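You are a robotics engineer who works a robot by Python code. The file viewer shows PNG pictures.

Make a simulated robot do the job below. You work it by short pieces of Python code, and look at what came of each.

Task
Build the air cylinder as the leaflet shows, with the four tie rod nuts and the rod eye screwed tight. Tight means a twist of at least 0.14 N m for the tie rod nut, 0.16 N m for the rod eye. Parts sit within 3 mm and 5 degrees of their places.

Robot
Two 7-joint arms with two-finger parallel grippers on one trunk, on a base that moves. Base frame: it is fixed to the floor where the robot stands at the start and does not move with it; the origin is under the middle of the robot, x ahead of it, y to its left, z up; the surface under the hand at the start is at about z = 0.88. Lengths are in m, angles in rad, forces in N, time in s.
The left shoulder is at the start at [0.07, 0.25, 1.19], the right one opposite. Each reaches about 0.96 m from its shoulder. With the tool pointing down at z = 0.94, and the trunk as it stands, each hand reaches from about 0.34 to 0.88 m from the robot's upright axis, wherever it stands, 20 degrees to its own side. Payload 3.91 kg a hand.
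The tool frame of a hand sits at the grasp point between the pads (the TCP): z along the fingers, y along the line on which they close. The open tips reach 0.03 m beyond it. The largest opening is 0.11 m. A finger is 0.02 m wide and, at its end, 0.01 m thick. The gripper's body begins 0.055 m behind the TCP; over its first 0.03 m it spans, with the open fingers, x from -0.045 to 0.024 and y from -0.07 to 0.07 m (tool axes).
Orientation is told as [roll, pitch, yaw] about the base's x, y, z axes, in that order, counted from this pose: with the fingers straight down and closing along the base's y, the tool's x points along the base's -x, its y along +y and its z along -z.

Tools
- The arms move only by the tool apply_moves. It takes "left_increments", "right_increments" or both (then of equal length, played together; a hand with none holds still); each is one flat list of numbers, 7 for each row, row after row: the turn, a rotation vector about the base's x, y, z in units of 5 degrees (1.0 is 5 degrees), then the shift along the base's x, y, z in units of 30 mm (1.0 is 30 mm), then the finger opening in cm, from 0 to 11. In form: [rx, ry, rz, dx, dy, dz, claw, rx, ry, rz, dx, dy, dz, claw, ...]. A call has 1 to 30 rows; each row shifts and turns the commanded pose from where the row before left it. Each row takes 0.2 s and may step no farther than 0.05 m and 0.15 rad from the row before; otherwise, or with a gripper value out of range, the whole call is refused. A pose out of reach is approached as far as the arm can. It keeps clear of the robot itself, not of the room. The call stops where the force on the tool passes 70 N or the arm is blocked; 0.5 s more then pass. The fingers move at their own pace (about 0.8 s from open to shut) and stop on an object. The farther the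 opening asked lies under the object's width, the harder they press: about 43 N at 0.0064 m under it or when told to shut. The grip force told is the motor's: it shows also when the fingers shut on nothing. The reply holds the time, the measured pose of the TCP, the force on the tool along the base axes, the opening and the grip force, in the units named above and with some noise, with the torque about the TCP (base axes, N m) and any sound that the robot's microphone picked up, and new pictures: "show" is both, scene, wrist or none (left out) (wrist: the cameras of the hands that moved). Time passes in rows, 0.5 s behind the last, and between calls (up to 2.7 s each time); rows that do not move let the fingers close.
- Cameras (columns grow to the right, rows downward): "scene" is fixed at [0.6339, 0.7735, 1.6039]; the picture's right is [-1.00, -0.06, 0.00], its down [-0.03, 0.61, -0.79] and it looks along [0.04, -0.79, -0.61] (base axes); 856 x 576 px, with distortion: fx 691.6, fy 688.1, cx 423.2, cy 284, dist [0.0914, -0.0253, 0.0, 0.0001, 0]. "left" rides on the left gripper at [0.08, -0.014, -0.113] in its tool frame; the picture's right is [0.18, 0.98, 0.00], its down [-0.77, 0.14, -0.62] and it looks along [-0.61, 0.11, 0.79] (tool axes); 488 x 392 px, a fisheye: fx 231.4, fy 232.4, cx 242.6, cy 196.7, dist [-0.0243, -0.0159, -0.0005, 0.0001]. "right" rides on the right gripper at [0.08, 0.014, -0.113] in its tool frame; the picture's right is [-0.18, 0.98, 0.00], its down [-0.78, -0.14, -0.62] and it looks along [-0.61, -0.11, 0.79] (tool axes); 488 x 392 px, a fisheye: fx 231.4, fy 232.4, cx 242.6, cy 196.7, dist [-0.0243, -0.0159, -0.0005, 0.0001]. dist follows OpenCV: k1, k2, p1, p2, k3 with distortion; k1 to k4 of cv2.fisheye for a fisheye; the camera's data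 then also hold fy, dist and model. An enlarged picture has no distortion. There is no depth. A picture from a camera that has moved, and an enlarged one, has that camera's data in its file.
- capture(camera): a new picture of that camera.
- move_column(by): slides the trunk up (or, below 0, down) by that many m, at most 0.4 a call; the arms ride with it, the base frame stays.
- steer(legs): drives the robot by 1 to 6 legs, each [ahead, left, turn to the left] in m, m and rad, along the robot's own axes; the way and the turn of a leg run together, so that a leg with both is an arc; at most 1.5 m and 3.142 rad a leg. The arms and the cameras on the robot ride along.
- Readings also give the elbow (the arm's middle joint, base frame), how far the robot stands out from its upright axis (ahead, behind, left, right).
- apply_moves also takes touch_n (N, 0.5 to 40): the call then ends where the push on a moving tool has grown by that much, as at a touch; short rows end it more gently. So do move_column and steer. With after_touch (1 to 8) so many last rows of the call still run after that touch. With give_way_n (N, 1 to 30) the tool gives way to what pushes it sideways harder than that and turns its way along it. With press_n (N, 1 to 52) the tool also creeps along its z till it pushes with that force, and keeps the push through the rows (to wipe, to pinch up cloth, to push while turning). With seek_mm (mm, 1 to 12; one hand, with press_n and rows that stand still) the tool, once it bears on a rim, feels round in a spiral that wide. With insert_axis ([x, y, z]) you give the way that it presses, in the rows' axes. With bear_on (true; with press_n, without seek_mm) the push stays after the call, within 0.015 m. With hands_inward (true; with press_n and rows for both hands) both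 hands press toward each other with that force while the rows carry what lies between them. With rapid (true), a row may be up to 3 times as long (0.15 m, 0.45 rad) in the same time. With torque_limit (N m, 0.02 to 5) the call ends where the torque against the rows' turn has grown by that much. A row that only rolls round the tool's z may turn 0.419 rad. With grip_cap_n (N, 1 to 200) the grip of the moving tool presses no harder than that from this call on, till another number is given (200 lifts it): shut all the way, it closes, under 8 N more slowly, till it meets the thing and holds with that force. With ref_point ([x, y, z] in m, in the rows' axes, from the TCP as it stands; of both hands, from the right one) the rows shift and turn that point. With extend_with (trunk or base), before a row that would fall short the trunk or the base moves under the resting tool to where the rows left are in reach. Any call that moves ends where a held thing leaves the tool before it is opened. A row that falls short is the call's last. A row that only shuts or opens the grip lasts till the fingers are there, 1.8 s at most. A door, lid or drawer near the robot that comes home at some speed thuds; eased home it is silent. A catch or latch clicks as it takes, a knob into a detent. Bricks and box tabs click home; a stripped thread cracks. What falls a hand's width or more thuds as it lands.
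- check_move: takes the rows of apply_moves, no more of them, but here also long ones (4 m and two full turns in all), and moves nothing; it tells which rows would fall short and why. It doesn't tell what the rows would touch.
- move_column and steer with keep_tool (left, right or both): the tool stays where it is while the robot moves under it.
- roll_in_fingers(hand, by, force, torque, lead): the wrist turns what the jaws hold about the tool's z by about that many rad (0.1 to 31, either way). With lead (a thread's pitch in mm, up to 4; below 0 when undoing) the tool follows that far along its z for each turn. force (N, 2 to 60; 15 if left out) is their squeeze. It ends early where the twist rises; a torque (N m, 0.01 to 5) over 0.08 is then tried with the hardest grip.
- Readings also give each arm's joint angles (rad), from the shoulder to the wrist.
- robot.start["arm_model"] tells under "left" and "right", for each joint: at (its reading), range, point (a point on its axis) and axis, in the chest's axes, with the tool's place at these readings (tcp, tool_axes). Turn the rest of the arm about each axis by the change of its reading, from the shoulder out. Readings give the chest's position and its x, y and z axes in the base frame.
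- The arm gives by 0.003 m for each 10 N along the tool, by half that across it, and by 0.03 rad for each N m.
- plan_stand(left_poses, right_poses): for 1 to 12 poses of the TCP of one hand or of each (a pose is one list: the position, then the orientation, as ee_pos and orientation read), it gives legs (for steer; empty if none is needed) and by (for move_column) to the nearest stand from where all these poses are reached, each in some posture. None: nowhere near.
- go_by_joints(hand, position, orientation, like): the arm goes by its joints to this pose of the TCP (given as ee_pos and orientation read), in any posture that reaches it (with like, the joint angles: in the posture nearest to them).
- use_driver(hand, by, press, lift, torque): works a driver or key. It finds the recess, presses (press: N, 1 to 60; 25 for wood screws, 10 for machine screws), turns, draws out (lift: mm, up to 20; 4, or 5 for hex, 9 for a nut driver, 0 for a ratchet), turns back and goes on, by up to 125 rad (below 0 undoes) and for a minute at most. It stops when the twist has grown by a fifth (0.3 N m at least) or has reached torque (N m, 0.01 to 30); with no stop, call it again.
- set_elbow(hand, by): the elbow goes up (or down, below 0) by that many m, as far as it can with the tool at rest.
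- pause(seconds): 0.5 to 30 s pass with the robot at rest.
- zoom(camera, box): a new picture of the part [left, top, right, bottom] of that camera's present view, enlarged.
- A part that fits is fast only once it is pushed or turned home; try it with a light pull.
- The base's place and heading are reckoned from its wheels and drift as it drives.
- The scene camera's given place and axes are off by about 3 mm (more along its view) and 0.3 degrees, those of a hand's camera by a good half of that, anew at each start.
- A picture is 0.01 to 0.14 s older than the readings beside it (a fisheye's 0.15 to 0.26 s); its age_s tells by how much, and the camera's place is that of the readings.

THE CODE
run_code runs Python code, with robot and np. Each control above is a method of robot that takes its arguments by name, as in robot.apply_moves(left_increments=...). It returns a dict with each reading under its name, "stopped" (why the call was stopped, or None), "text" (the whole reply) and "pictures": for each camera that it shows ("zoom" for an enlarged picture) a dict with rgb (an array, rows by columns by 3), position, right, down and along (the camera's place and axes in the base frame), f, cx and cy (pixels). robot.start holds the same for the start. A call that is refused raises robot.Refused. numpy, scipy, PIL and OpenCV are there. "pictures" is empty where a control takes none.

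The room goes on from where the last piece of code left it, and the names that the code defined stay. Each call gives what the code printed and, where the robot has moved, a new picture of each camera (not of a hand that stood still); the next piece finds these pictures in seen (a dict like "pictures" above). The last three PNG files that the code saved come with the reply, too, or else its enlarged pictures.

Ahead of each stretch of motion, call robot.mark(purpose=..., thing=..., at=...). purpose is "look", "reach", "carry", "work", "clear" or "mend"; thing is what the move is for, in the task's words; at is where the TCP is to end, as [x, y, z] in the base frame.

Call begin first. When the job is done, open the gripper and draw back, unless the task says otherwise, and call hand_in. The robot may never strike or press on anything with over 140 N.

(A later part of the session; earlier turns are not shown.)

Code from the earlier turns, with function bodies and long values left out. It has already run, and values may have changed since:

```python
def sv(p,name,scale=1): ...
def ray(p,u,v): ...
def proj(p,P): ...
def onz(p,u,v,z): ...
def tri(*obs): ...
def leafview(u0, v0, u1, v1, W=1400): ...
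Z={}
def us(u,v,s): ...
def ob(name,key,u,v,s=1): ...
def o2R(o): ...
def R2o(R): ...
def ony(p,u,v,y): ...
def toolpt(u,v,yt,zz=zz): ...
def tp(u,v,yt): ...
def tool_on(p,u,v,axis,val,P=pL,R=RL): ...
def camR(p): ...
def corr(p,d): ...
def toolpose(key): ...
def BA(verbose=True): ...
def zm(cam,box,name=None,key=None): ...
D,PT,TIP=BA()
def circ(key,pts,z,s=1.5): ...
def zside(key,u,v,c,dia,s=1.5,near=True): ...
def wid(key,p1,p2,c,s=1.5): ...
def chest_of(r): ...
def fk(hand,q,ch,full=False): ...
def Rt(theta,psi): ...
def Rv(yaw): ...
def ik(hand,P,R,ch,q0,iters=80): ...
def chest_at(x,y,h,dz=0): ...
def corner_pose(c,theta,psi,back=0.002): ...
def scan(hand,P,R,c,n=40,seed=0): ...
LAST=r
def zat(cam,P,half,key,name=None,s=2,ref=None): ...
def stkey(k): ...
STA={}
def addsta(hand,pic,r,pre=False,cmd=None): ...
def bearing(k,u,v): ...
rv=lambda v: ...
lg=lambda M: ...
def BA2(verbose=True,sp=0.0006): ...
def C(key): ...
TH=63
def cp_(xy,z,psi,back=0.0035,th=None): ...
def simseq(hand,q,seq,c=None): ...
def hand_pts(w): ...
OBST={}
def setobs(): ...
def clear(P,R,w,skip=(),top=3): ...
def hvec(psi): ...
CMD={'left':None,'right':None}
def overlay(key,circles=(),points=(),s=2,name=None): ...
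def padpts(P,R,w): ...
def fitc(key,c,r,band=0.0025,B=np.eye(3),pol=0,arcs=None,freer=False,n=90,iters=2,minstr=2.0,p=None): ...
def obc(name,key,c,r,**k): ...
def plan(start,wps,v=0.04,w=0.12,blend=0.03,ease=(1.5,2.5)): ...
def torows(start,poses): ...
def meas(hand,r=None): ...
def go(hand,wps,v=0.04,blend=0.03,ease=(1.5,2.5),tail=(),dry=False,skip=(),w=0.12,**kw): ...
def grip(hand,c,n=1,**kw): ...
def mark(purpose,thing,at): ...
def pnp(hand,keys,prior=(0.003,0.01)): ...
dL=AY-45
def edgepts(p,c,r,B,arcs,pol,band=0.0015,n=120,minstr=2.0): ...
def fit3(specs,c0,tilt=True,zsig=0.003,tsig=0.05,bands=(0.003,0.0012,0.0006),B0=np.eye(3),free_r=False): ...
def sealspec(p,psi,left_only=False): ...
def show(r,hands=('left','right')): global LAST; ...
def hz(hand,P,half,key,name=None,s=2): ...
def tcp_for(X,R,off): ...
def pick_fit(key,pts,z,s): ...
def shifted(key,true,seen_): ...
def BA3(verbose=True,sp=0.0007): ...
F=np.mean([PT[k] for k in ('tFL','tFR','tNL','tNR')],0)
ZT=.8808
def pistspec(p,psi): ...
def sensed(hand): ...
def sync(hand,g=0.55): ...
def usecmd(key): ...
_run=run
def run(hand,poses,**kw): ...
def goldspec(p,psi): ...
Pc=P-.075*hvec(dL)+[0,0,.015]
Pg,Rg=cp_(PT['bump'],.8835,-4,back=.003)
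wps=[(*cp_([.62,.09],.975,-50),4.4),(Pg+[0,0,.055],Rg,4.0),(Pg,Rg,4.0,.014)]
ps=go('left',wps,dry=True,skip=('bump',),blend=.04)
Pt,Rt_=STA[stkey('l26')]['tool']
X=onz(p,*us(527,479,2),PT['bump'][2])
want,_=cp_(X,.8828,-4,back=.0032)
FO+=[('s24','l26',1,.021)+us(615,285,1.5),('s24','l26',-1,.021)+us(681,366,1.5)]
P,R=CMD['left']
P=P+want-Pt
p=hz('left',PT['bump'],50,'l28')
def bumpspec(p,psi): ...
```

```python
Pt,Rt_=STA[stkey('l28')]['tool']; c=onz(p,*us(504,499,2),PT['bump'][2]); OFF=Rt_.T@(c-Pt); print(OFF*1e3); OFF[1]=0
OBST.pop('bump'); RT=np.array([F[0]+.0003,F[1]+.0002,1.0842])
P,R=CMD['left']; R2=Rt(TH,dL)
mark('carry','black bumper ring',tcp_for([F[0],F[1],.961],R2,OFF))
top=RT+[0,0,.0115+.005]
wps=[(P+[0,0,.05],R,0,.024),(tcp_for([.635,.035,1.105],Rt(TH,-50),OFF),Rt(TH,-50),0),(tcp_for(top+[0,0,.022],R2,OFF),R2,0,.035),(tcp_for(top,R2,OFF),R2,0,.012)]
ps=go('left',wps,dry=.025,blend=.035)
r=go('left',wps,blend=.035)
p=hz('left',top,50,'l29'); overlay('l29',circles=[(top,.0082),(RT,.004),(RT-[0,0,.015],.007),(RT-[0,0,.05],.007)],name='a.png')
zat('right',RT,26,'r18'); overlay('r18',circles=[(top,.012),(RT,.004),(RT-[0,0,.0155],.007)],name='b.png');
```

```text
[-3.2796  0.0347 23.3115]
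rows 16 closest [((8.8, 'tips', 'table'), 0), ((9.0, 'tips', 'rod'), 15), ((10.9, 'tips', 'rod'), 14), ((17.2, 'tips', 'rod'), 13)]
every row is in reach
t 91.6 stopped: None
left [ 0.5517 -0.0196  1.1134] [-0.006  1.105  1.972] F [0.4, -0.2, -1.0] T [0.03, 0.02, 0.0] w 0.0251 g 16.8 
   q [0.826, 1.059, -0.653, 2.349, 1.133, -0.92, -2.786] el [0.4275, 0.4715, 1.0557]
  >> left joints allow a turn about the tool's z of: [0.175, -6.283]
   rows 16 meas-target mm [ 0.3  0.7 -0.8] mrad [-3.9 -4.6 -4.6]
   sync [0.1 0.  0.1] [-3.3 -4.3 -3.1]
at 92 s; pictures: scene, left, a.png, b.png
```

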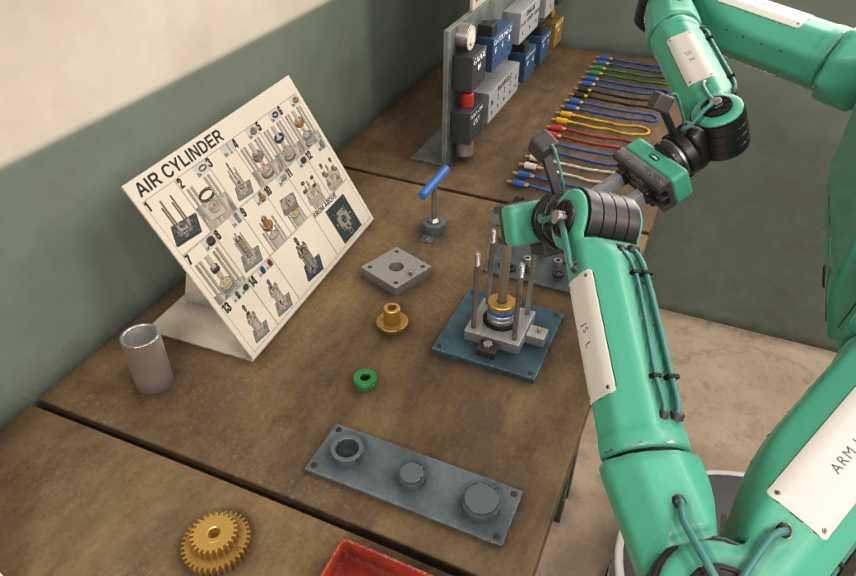

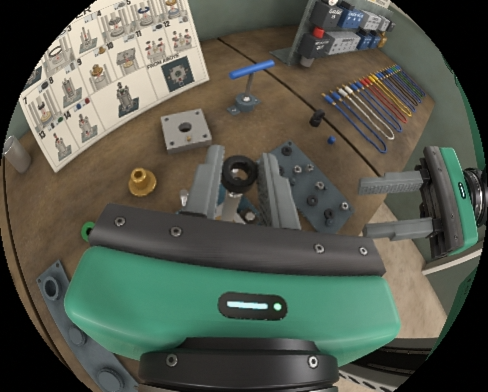

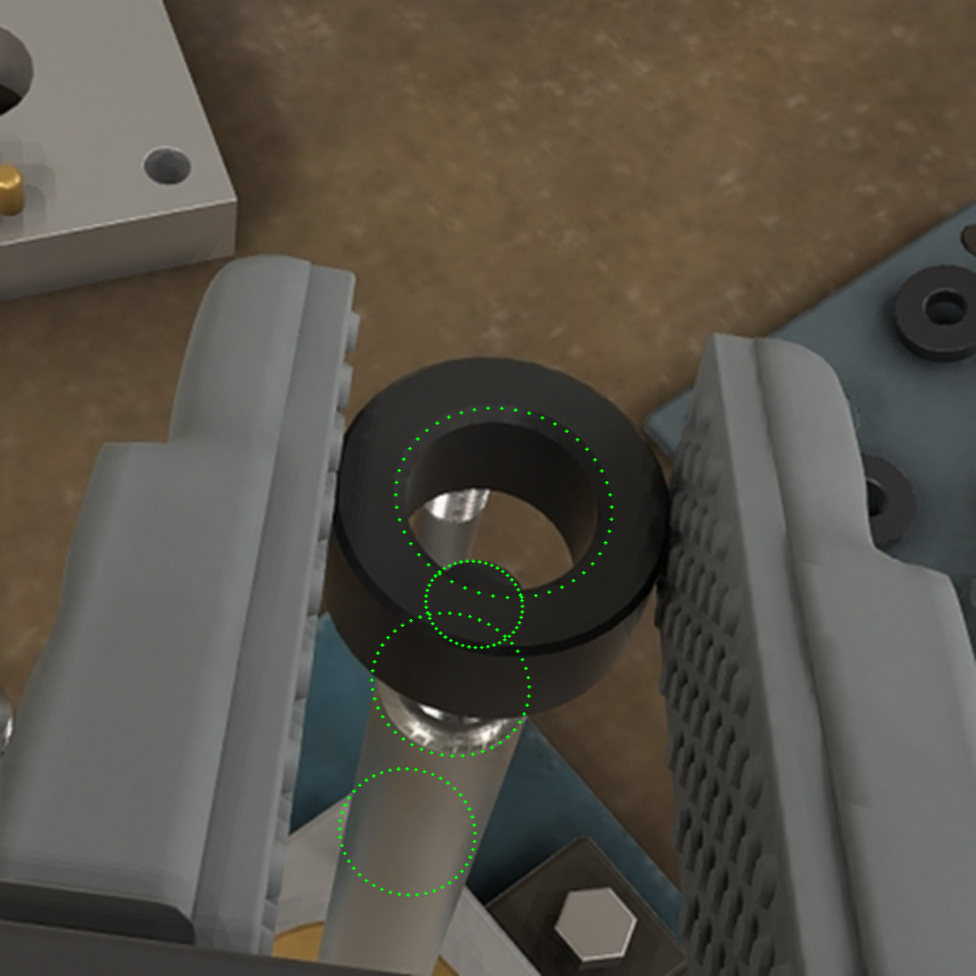

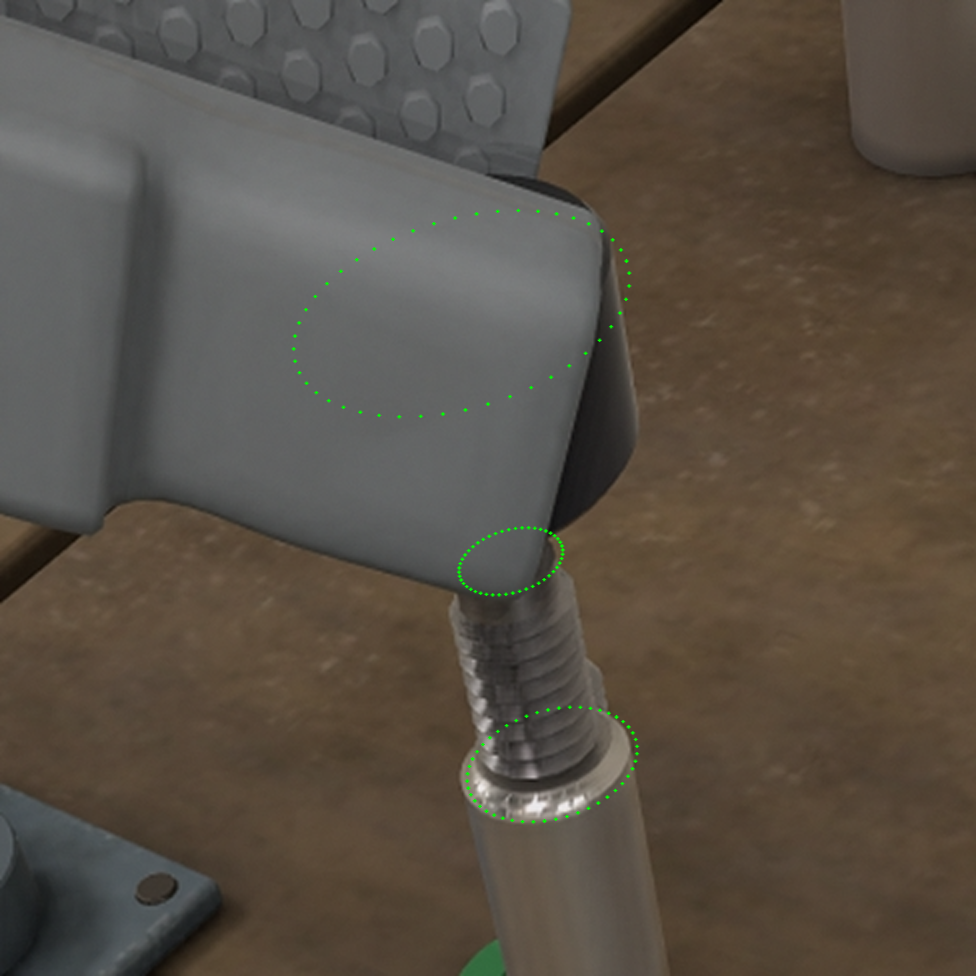

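```python
P,R=CMD['left']; P=P+.0009*hvec(dL)
r=go('left',[(P+[0,0,-.004],R,0,.004),(P+[0,0,-.025],R,0,.004),(P+[0,0,-.147],R,0,.008)],blend=.001,ease=(.5,.5),touch_n=6)
P,R=CMD['left']; print('top z',(P+R@OFF))
zat('right',P+R@OFF,24,'r17','a.png')
X=tri((C('s6'),*us(532,227,1.5)),(C('l27'),*us(397,80,1.5))); print('barrel top',X)
c,d=circ('s6',[(520,712),(560,742),(630,755),(720,735),(790,690),(828,630)],ZT); print(c,d)
```

```text
t 98.4 stopped: stopped in row 22 (left hand): the force on the tool changed by as much as was asked; the commanded pose now lies on the row's line, as far along as the tool got
left [ 0.5513 -0.0219  0.9742] [-0.002  1.106  1.978] F [-1.7, -1.6, -1.3] T [-0.07, 0.05, -0.02] w 0.0251 g 15.9 
   q [0.559, 1.077, -0.803, 2.285, 0.833, -0.63, -2.805] el [0.3872, 0.4914, 1.021]
  >> left joints allow a turn about the tool's z of: [1.92, -5.411] | heard: snap
   rows 22 meas-target mm [-0.5 -0.8  6.9] mrad [-3.7 -1.  -0.5]
   sync [-0.5 -0.6  0.8] [-3.1 -0.5 -0.3]
top z [ 0.5593 -0.0391  0.9612]
barrel top (array([1.0505, 0.0814, 0.9701]), [np.float64(0.42), np.float64(0.42)])
[1.0506 0.0814] 48.92
at 98 s; pictures: scene, left, a.png
```

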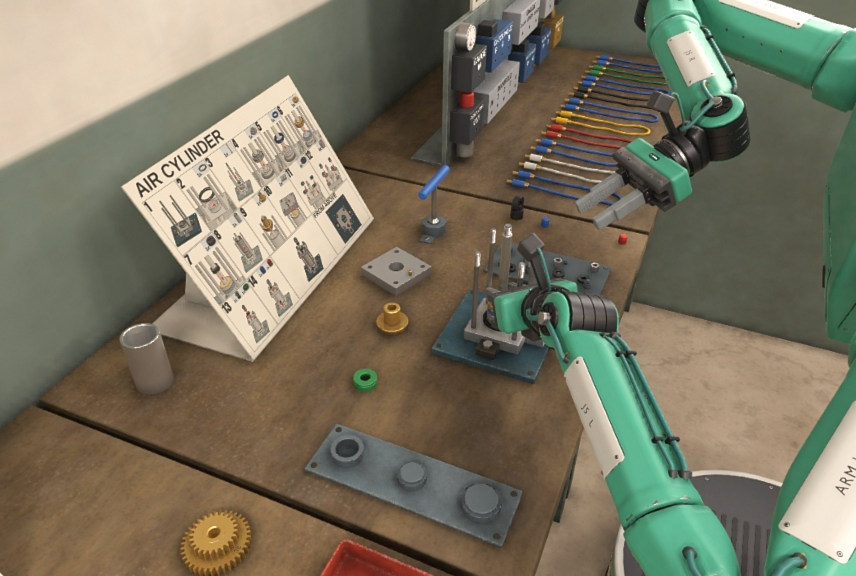

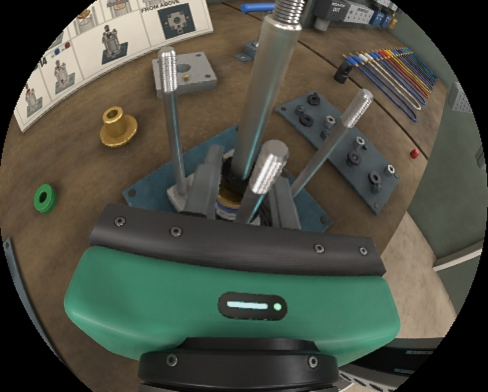

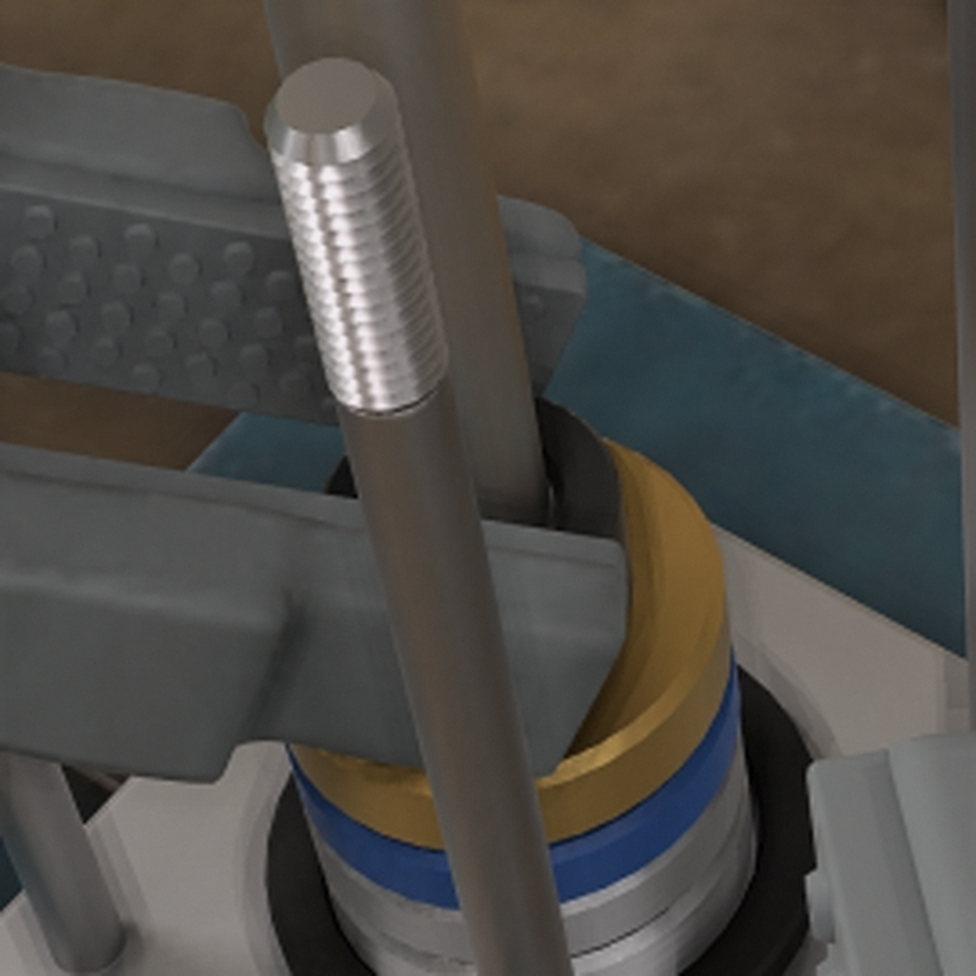

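```python
P,R=CMD['left']
mark('work','black bumper ring (light pull to check the snap)',P+[0,0,.002])
r=_run('left',[(P+[0,0,.001],R,0),(P+[0,0,.002],R,0)]+[(P+[0,0,.002],R,0)]*3)
zat('right',P+R@OFF,24,'r17','a.png');
```

```text
t 99.4 stopped: None
left [ 0.5516 -0.0217  0.9744] [0.009 1.103 1.987] F [-2.7, -2.9, -3.4] T [-0.08, 0.15, -0.07] w 0.0251 g 16.4 
   q [0.562, 1.079, -0.805, 2.283, 0.843, -0.632, -2.806] el [0.3869, 0.4919, 1.0227]
  >> left joints allow a turn about the tool's z of: [1.92, -5.411]
   rows 5 meas-target mm [ 0.1 -0.3 -2.3] mrad [-1.3  5.  -1.1]
at 99 s; pictures: scene, a.png
```

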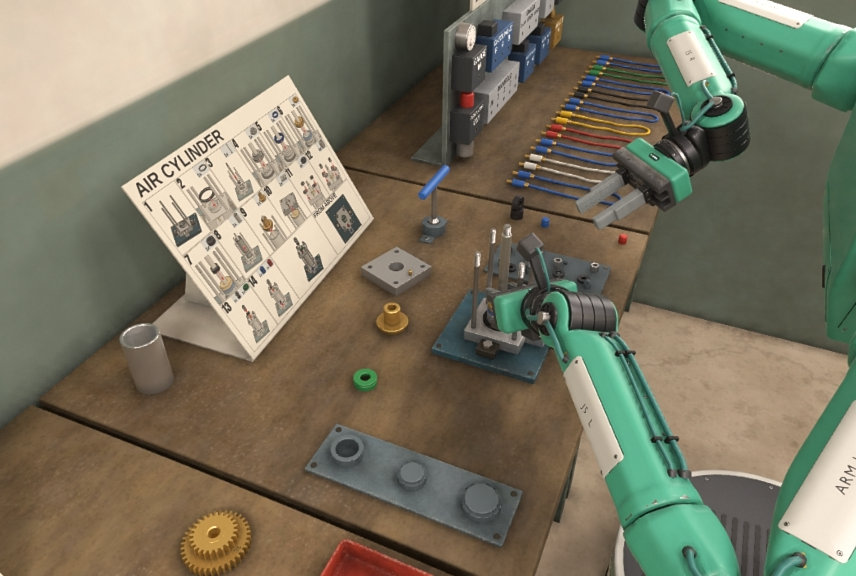

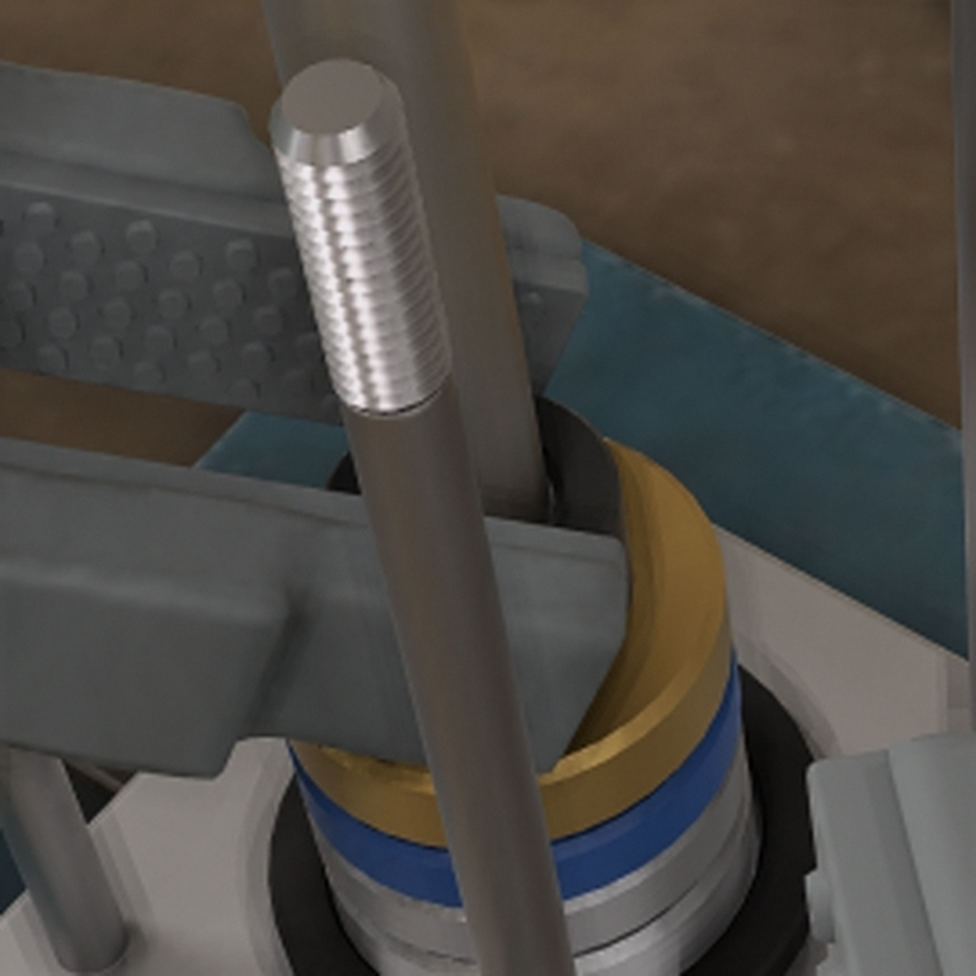

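```python
OBST['stack']=(F[0],F[1],.0205,.9495)
for i,t in enumerate(np.linspace(0,1,12)): OBST['leaf%d'%i]=(.9257+t*.146,.033-t*.048,.004,.885+t*.262)
OBST['barrel']=(1.0505,.0814,.0248,.970)
P,R=CMD['left']; P=P-[0,0,.001]
Pc=P-.075*hvec(dL)+[0,0,.02]
mark('clear','black bumper ring',Pc)
ps=[(P,R,3.2),(P+[0,0,.001],R,3.4)]+plan((P+[0,0,.001],R,3.4),[(Pc,R,4.0)],v=.028,ease=(1.5,1))
r=run('left',ps)
BAR=np.array([1.0505,.0814,.970])
Pg,Rg=cp_(BAR,.946,-20,back=.006)
wps=[(*cp_([.64,.10],.99,-50),5.5),(Pg-.075*hvec(-20)+[0,0,.015],Rg,6.8),(Pg,Rg,6.8,.02)]
mark('reach','barrel',Pg)
ps=go('left',wps,dry=True,blend=.04)
simseq('left',np.array(LAST['left_joint angles']),[(str(i),w_[:2]) for i,w_ in enumerate(wps)])
zat('scene',[F[0],F[1],.95],48,'s25','a.png',1.5);
```

```text
t 101.3 stopped: None
left [0.5228 0.0476 0.9983] [-0.003  1.104  1.979] F [-1.1, -0.5, -0.2] T [-0.02, -0.03, 0.0] w 0.04 g 0.1 
   q [0.468, 1.377, -0.754, 2.407, 0.911, -0.436, -2.766] el [0.3431, 0.5549, 1.1111]
  >> left joints allow a turn about the tool's z of: [0.349, -6.283]
   rows 7 meas-target mm [1.2 0.3 2.6] mrad [-0.  -0.4  1.6]
   sync [1.9 0.2 3.1] [-0.5 -0.4  0.9]
rows 18 closest [((9.2, 'tips', 'barrel'), 15), ((9.2, 'tips', 'barrel'), 16), ((9.2, 'tips', 'barrel'), 17), ((13.4, 'tips', 'barrel'), 14)]
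every row is in reach
0        [ 0.45  1.45 -0.67  2.24  0.85 -0.43 -2.57] [0.34 0.56 1.14] min|j6| 0.42 maxstep 0.04 err 0.0000
1        [ 0.95  0.73 -0.73  1.19  0.67 -0.67 -2.77] [0.49 0.36 1.02] min|j6| 0.48 maxstep 0.12 err 0.0000
2        [ 1.16  0.56 -0.9   0.73  0.89 -0.49 -3.  ] [0.53 0.28 1.06] min|j6| 0.49 maxstep 0.18 err 0.0001
at 101 s; pictures: scene, left, a.png
```

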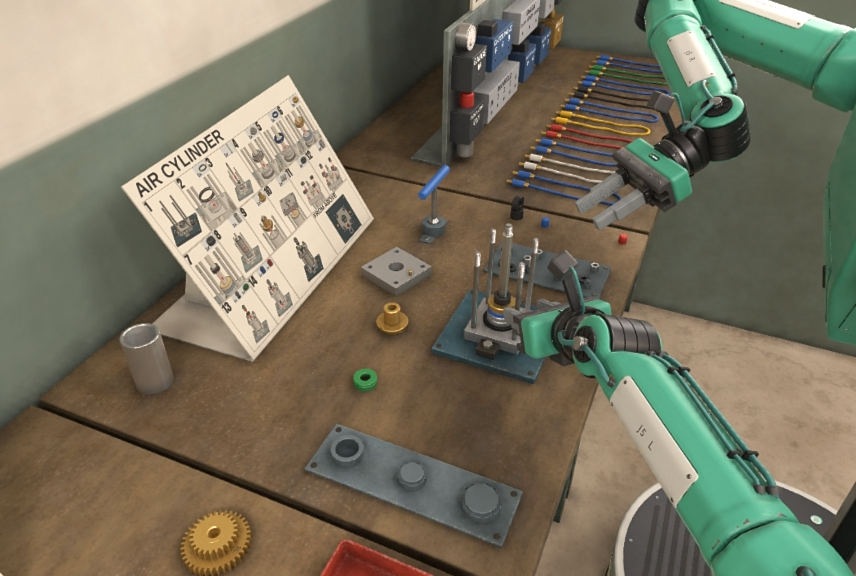

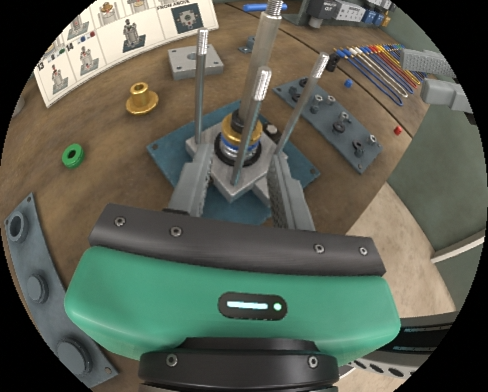

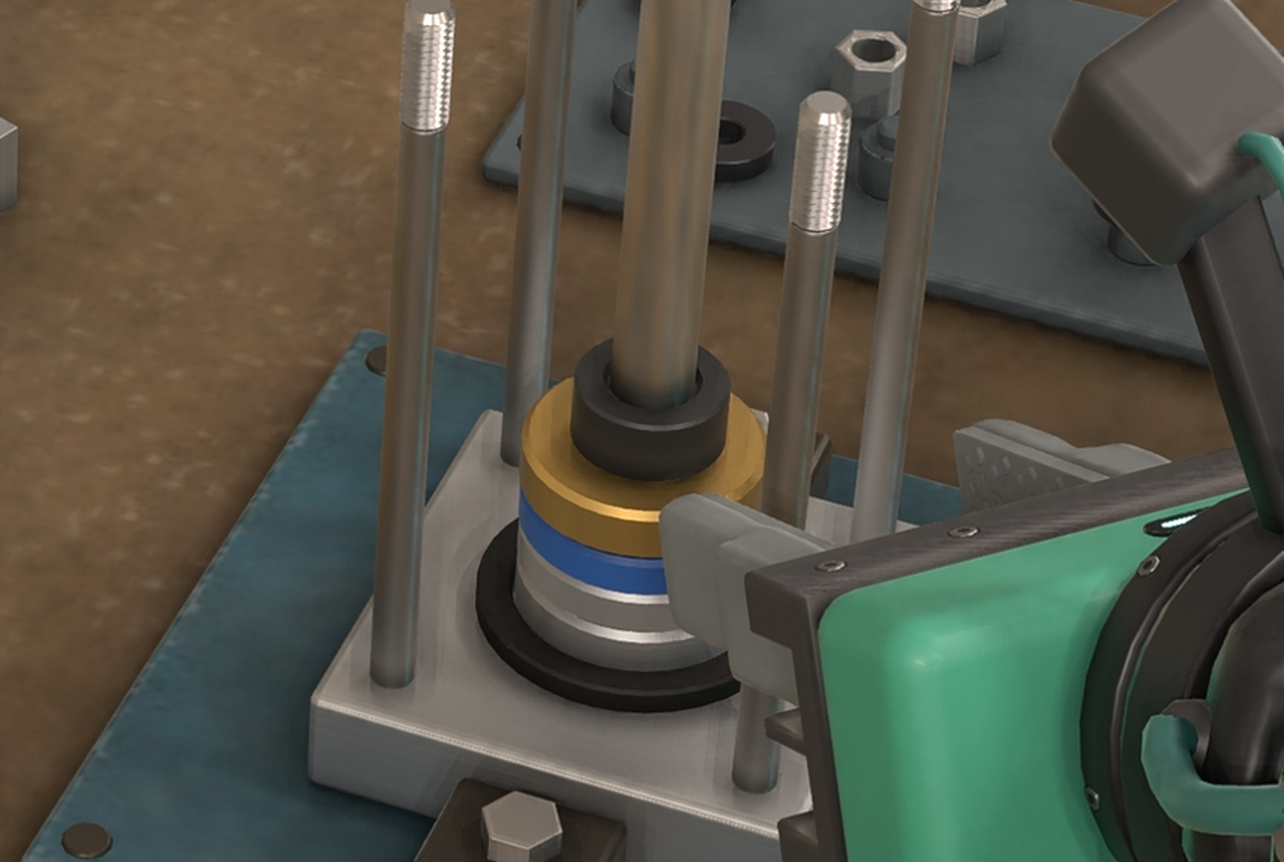

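```python
sync('left',.5)
Pg,Rg=cp_(BAR,.946,-15,back=.006)
wps=[(*cp_([.64,.10],.99,-48),5.5),(Pg-.075*hvec(-15)+[0,0,.015],Rg,6.8),(Pg,Rg,6.8,.02)]
print(clear(Pg,Rg,.068,('barrel',),4))
r=go('left',wps,blend=.04)
p=hz('left',BAR,62,'l30'); overlay('l30',circles=[(BAR,.0243),(BAR,.0217)],name='a.png')
zat('scene',BAR-[0,0,.02],48,'s26'); overlay('s26',circles=[(BAR,.0243)],points=padpts(*CMD['left'],.069),name='b.png',s=1.5);
```

```text
[(29.7, 'fing', 'leaf4'), (30.5, 'fing', 'leaf5'), (31.1, 'rail', 'leaf4'), (31.2, 'rail', 'leaf3')]
t 105.7 stopped: None
left [1.0337 0.0867 0.9657] [0.01  1.097 2.885] F [0.5, 0.0, -0.1] T [-0.01, 0.02, 0.02] w 0.0676 g 0.0 
   q [1.131, 0.534, -0.826, 0.768, 0.658, -0.545, -2.81] el [0.5249, 0.2726, 1.0516]
  >> left joints allow a turn about the tool's z of: [1.571, -6.283]
   rows 18 meas-target mm [-0.9  1.  -2.5] mrad [-3.7  3.6 -3.7]
   sync [-1.   1.  -2.1] [-3.8  2.7 -3.3]
at 106 s; pictures: scene, left, a.png, b.png
```

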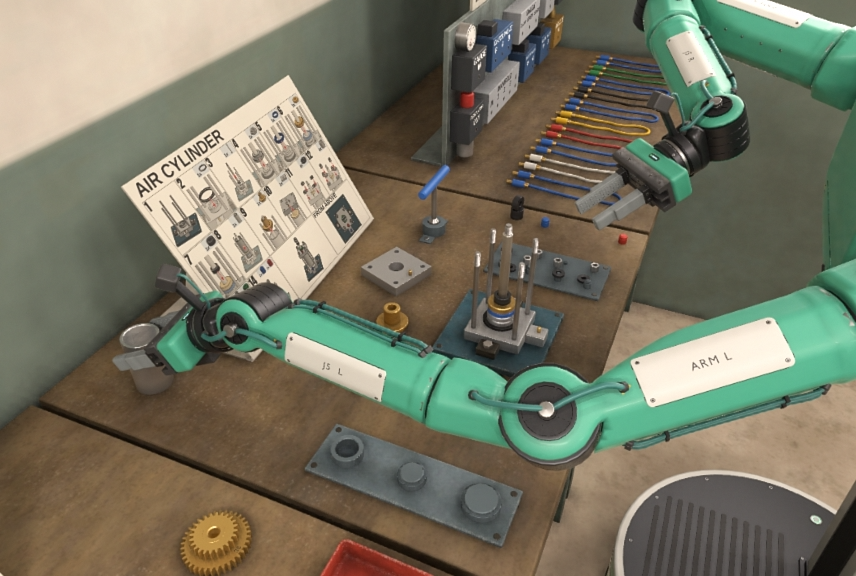

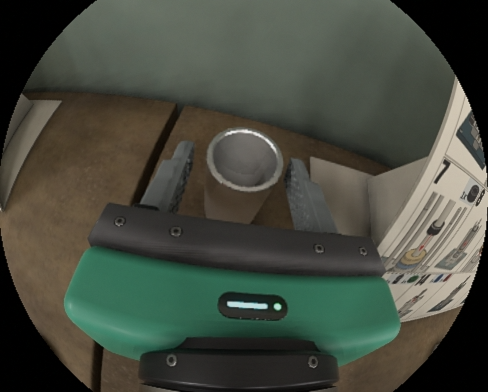

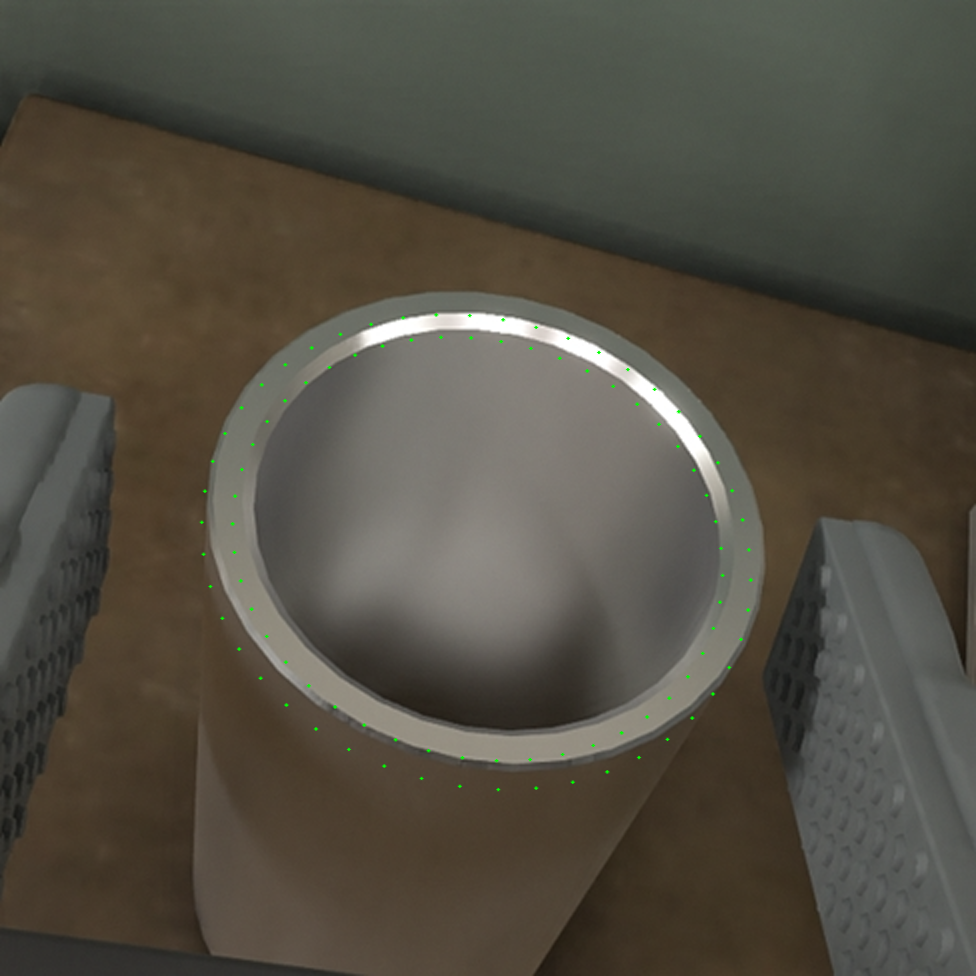

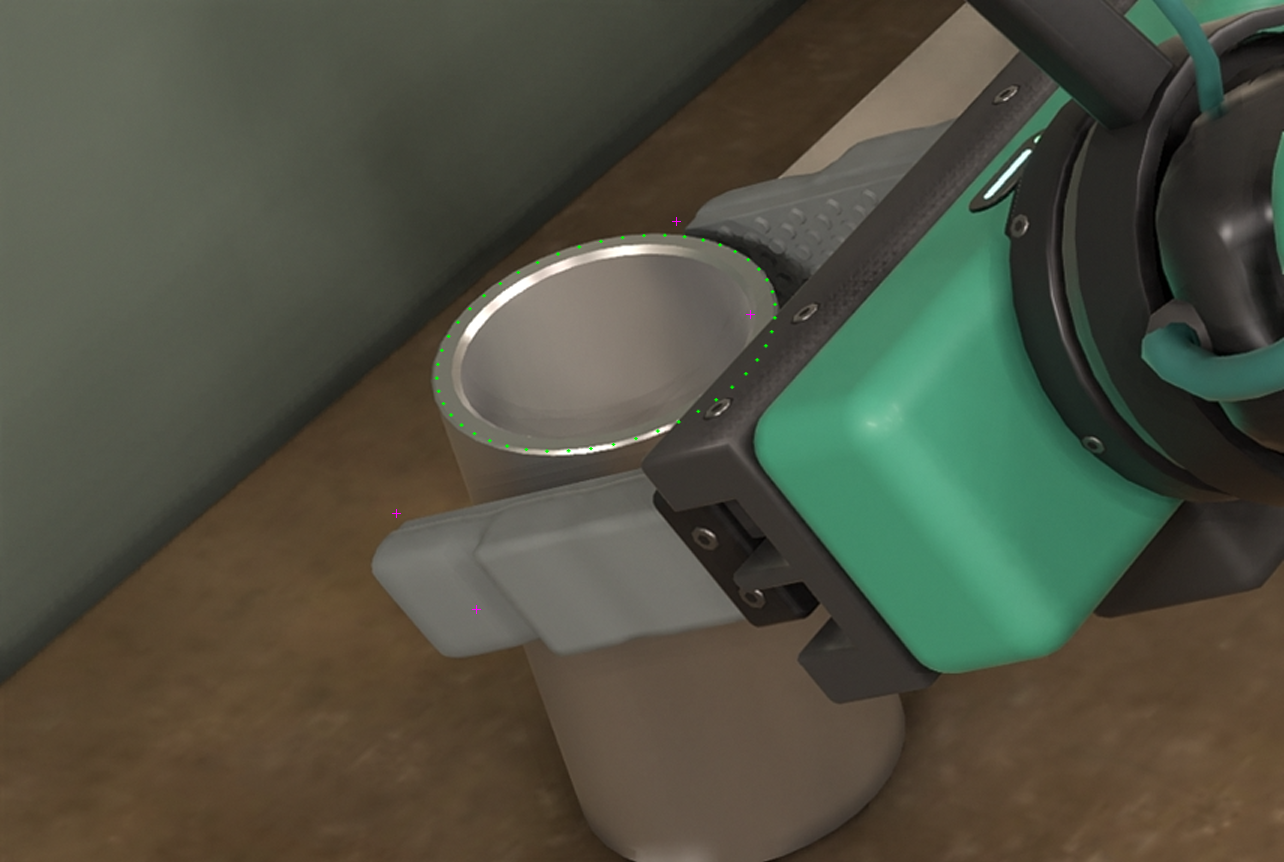

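```python
P,R=CMD['left']; P=P-.0005*hvec(75)
r=run('left',[(P,R,6.0),(P,R,0)],grip_cap_n=35)
p=hz('left',BAR,62,'l31')
def barspec(p,psi): return [(p,0,.0219,[(psi-50,psi+50)],-1),(p,0,.0219,[(psi+130,psi+230)],1),(p,0,.0243,[(psi+130,psi+230)],-1)]
c,B=fit3(barspec(p,-15),BAR+.002*hvec(-15),tilt=False,zsig=.003,bands=(.0012,.0006),free_r=False); overlay('l31',circles=[(c,.0243),(c,.0219)],name='a.png')
Pt,Rt_=STA[stkey('l31')]['tool']; print(Rt_.T@(c-Pt)*1e3, Rt_.T@(BAR-Pt)*1e3)
```

```text
t 107.7 stopped: None
left [1.0336 0.0859 0.9665] [0.002 1.096 2.886] F [-0.4, -0.4, 0.4] T [-0.04, -0.03, -0.03] w 0.0494 g 34.2 
   q [1.127, 0.534, -0.827, 0.778, 0.637, -0.557, -2.787] el [0.5219, 0.2766, 1.0489]
  >> left joints allow a turn about the tool's z of: [1.571, -6.283]
   rows 2 meas-target mm [-0.3  0.2 -0.6] mrad [2.2 2.2 6.2]
   sync [-0.4 -0.6 -0.7] [2.6 3.6 6.1]
fit3 centre [1.0531 0.0805 0.9708] shift [ 0.67 -0.42  0.75] axis lean deg [0. 0.] dr -0.0 med res 0.036 n [33, 33, 33]
[12.7866 -0.2114 15.9619] [10.8578 -0.4441 13.8517]
at 108 s; pictures: scene, left, a.png
```

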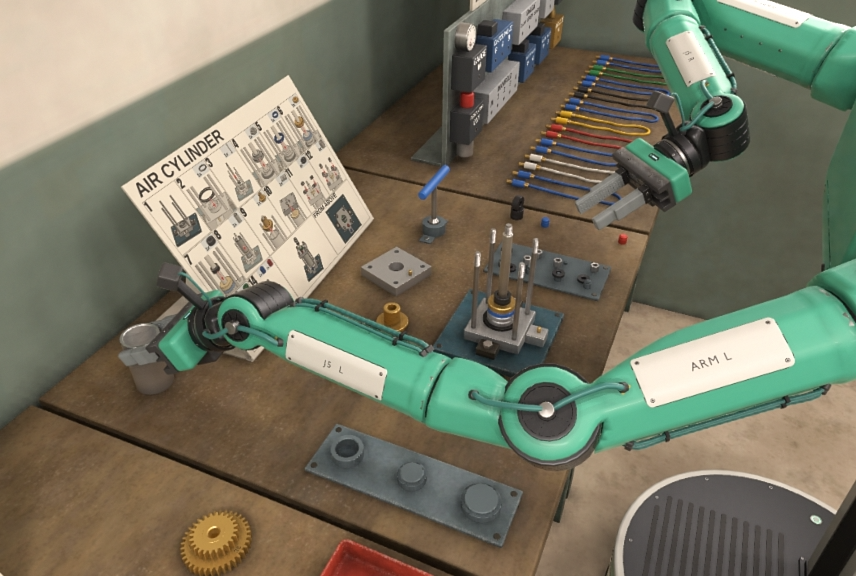

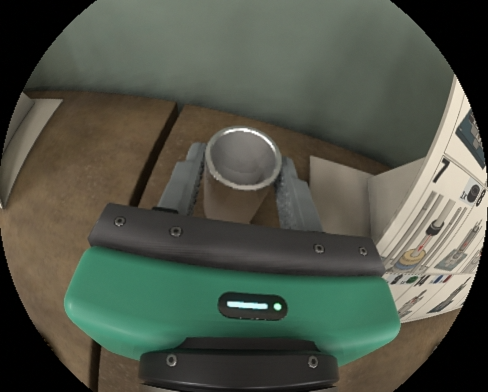

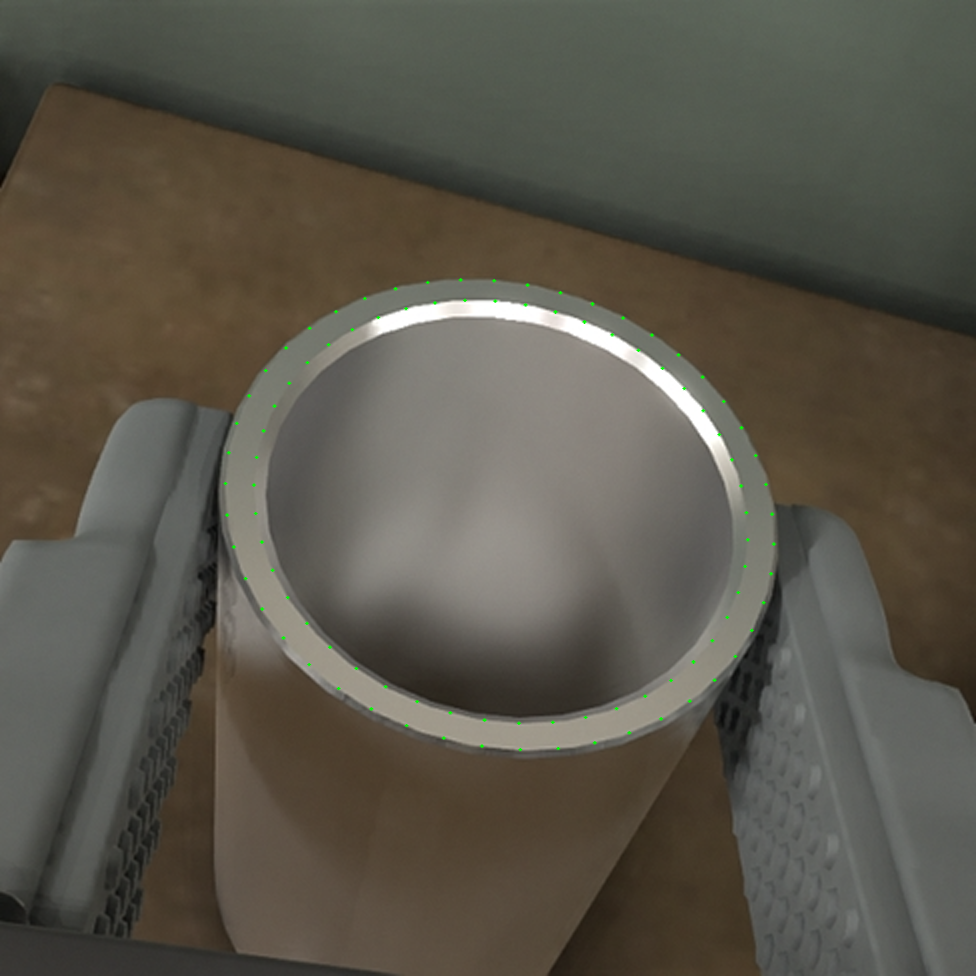

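```python
OFFT=Rt_.T@(c-Pt); OFFT[1]=0; AX=Rt_.T@np.array([0,0,1.]); OFF=OFFT-.0895*AX
OBST.pop('barrel')
P,R=CMD['left']; Rz=lambda a:rv([0,0,np.radians(a)])
R2=Rz(dL+15)@Rt_
mark('carry','barrel',tcp_for([F[0],F[1],.9165],R2,OFF))
bot=np.array([F[0],F[1],.9535])
Rm=Rz(-30)@Rt_
wps=[(P+[0,0,.04]-.012*hvec(-15),R,0,.022),(tcp_for([.70,.03,1.10],Rm,OFF),Rm,0,.044),(tcp_for([F[0],F[1],1.118],R2,OFF),R2,0,.035),(tcp_for([F[0],F[1],1.07],R2,OFF),R2,0,.02),(tcp_for(bot,R2,OFF),R2,0,.022)]
ps=go('left',wps,dry=.0494,blend=.03); print([np.round(p_+R_@OFF,3).tolist() for p_,R_,c in ps])
```

```text
rows 24 closest [((6.7, 'tips', 'tNR'), 21), ((6.7, 'tips', 'tNR'), 22), ((6.7, 'tips', 'tNR'), 23), ((8.5, 'tips', 'tNR'), 20)]
every row is in reach
[[1.051, 0.081, 0.888], [1.045, 0.082, 0.908], [1.021, 0.08, 0.932], [0.982, 0.074, 0.953], [0.943, 0.068, 0.973], [0.904, 0.061, 0.993], [0.865, 0.055, 1.014], [0.826, 0.049, 1.034], [0.787, 0.043, 1.055], [0.748, 0.037, 1.075], [0.709, 0.03, 1.094], [0.673, 0.017, 1.103], [0.641, 0.001, 1.108], [0.608, -0.015, 1.112], [0.576, -0.03, 1.115], [0.559, -0.038, 1.099], [0.559, -0.038, 1.079], [0.559, -0.038, 1.058], [0.559, -0.038, 1.036], [0.559, -0.038, 1.014], [0.559, -0.038, 0.992], [0.559, -0.038, 0.971], [0.559, -0.038, 0.958], [0.559, -0.038, 0.954]]
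at 108 s; pictures: scene
```

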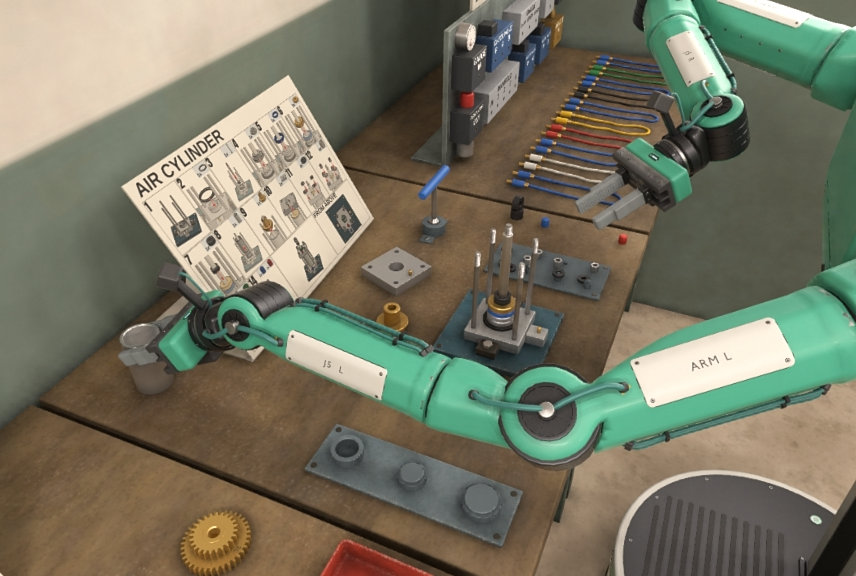

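```python
r=go('left',wps,blend=.03)
gt=np.array([F[0],F[1],.9485])
zat('scene',[F[0],F[1],.96],48,'s27'); overlay('s27',circles=[(bot,.0247),(gt,.0203),(bot+[0,0,.04],.0247)],name='a.png',s=1.5)
zat('right',[F[0],F[1],.975],40,'r19'); overlay('r19',circles=[(bot,.0247),(gt,.0203),(bot+[0,0,.04],.0247)],name='b.png')
p=hz('left',bot+[0,0,.0895],62,'l32'); overlay('l32',circles=[(bot+[0,0,.0895],.0243),(RT,.004)],name='c.png');
```

```text
t 110.0 stopped: stopped in row 10 (left hand): the held thing left the tool; the commanded pose is now the measured one
left [0.8215 0.0625 1.115 ] [0.009 1.098 2.575] F [0.0, 0.3, -0.2] T [-0.02, 0.01, 0.03] w 0.0257 g 0.2 
   q [1.021, 0.953, -0.756, 1.756, 0.855, -0.946, -2.665] el [0.4643, 0.4323, 1.0702]
  >> left joints allow a turn about the tool's z of: [0.524, -5.934] | heard: thud
   rows 24 meas-target mm [270.8  82.3  76.1] mrad [ -2.9   0.9 583.4]
   sync [-0.3  0.8  2.5] [-4. -0.  0.]
at 110 s; pictures: scene, left, a.png, b.png, c.png
```

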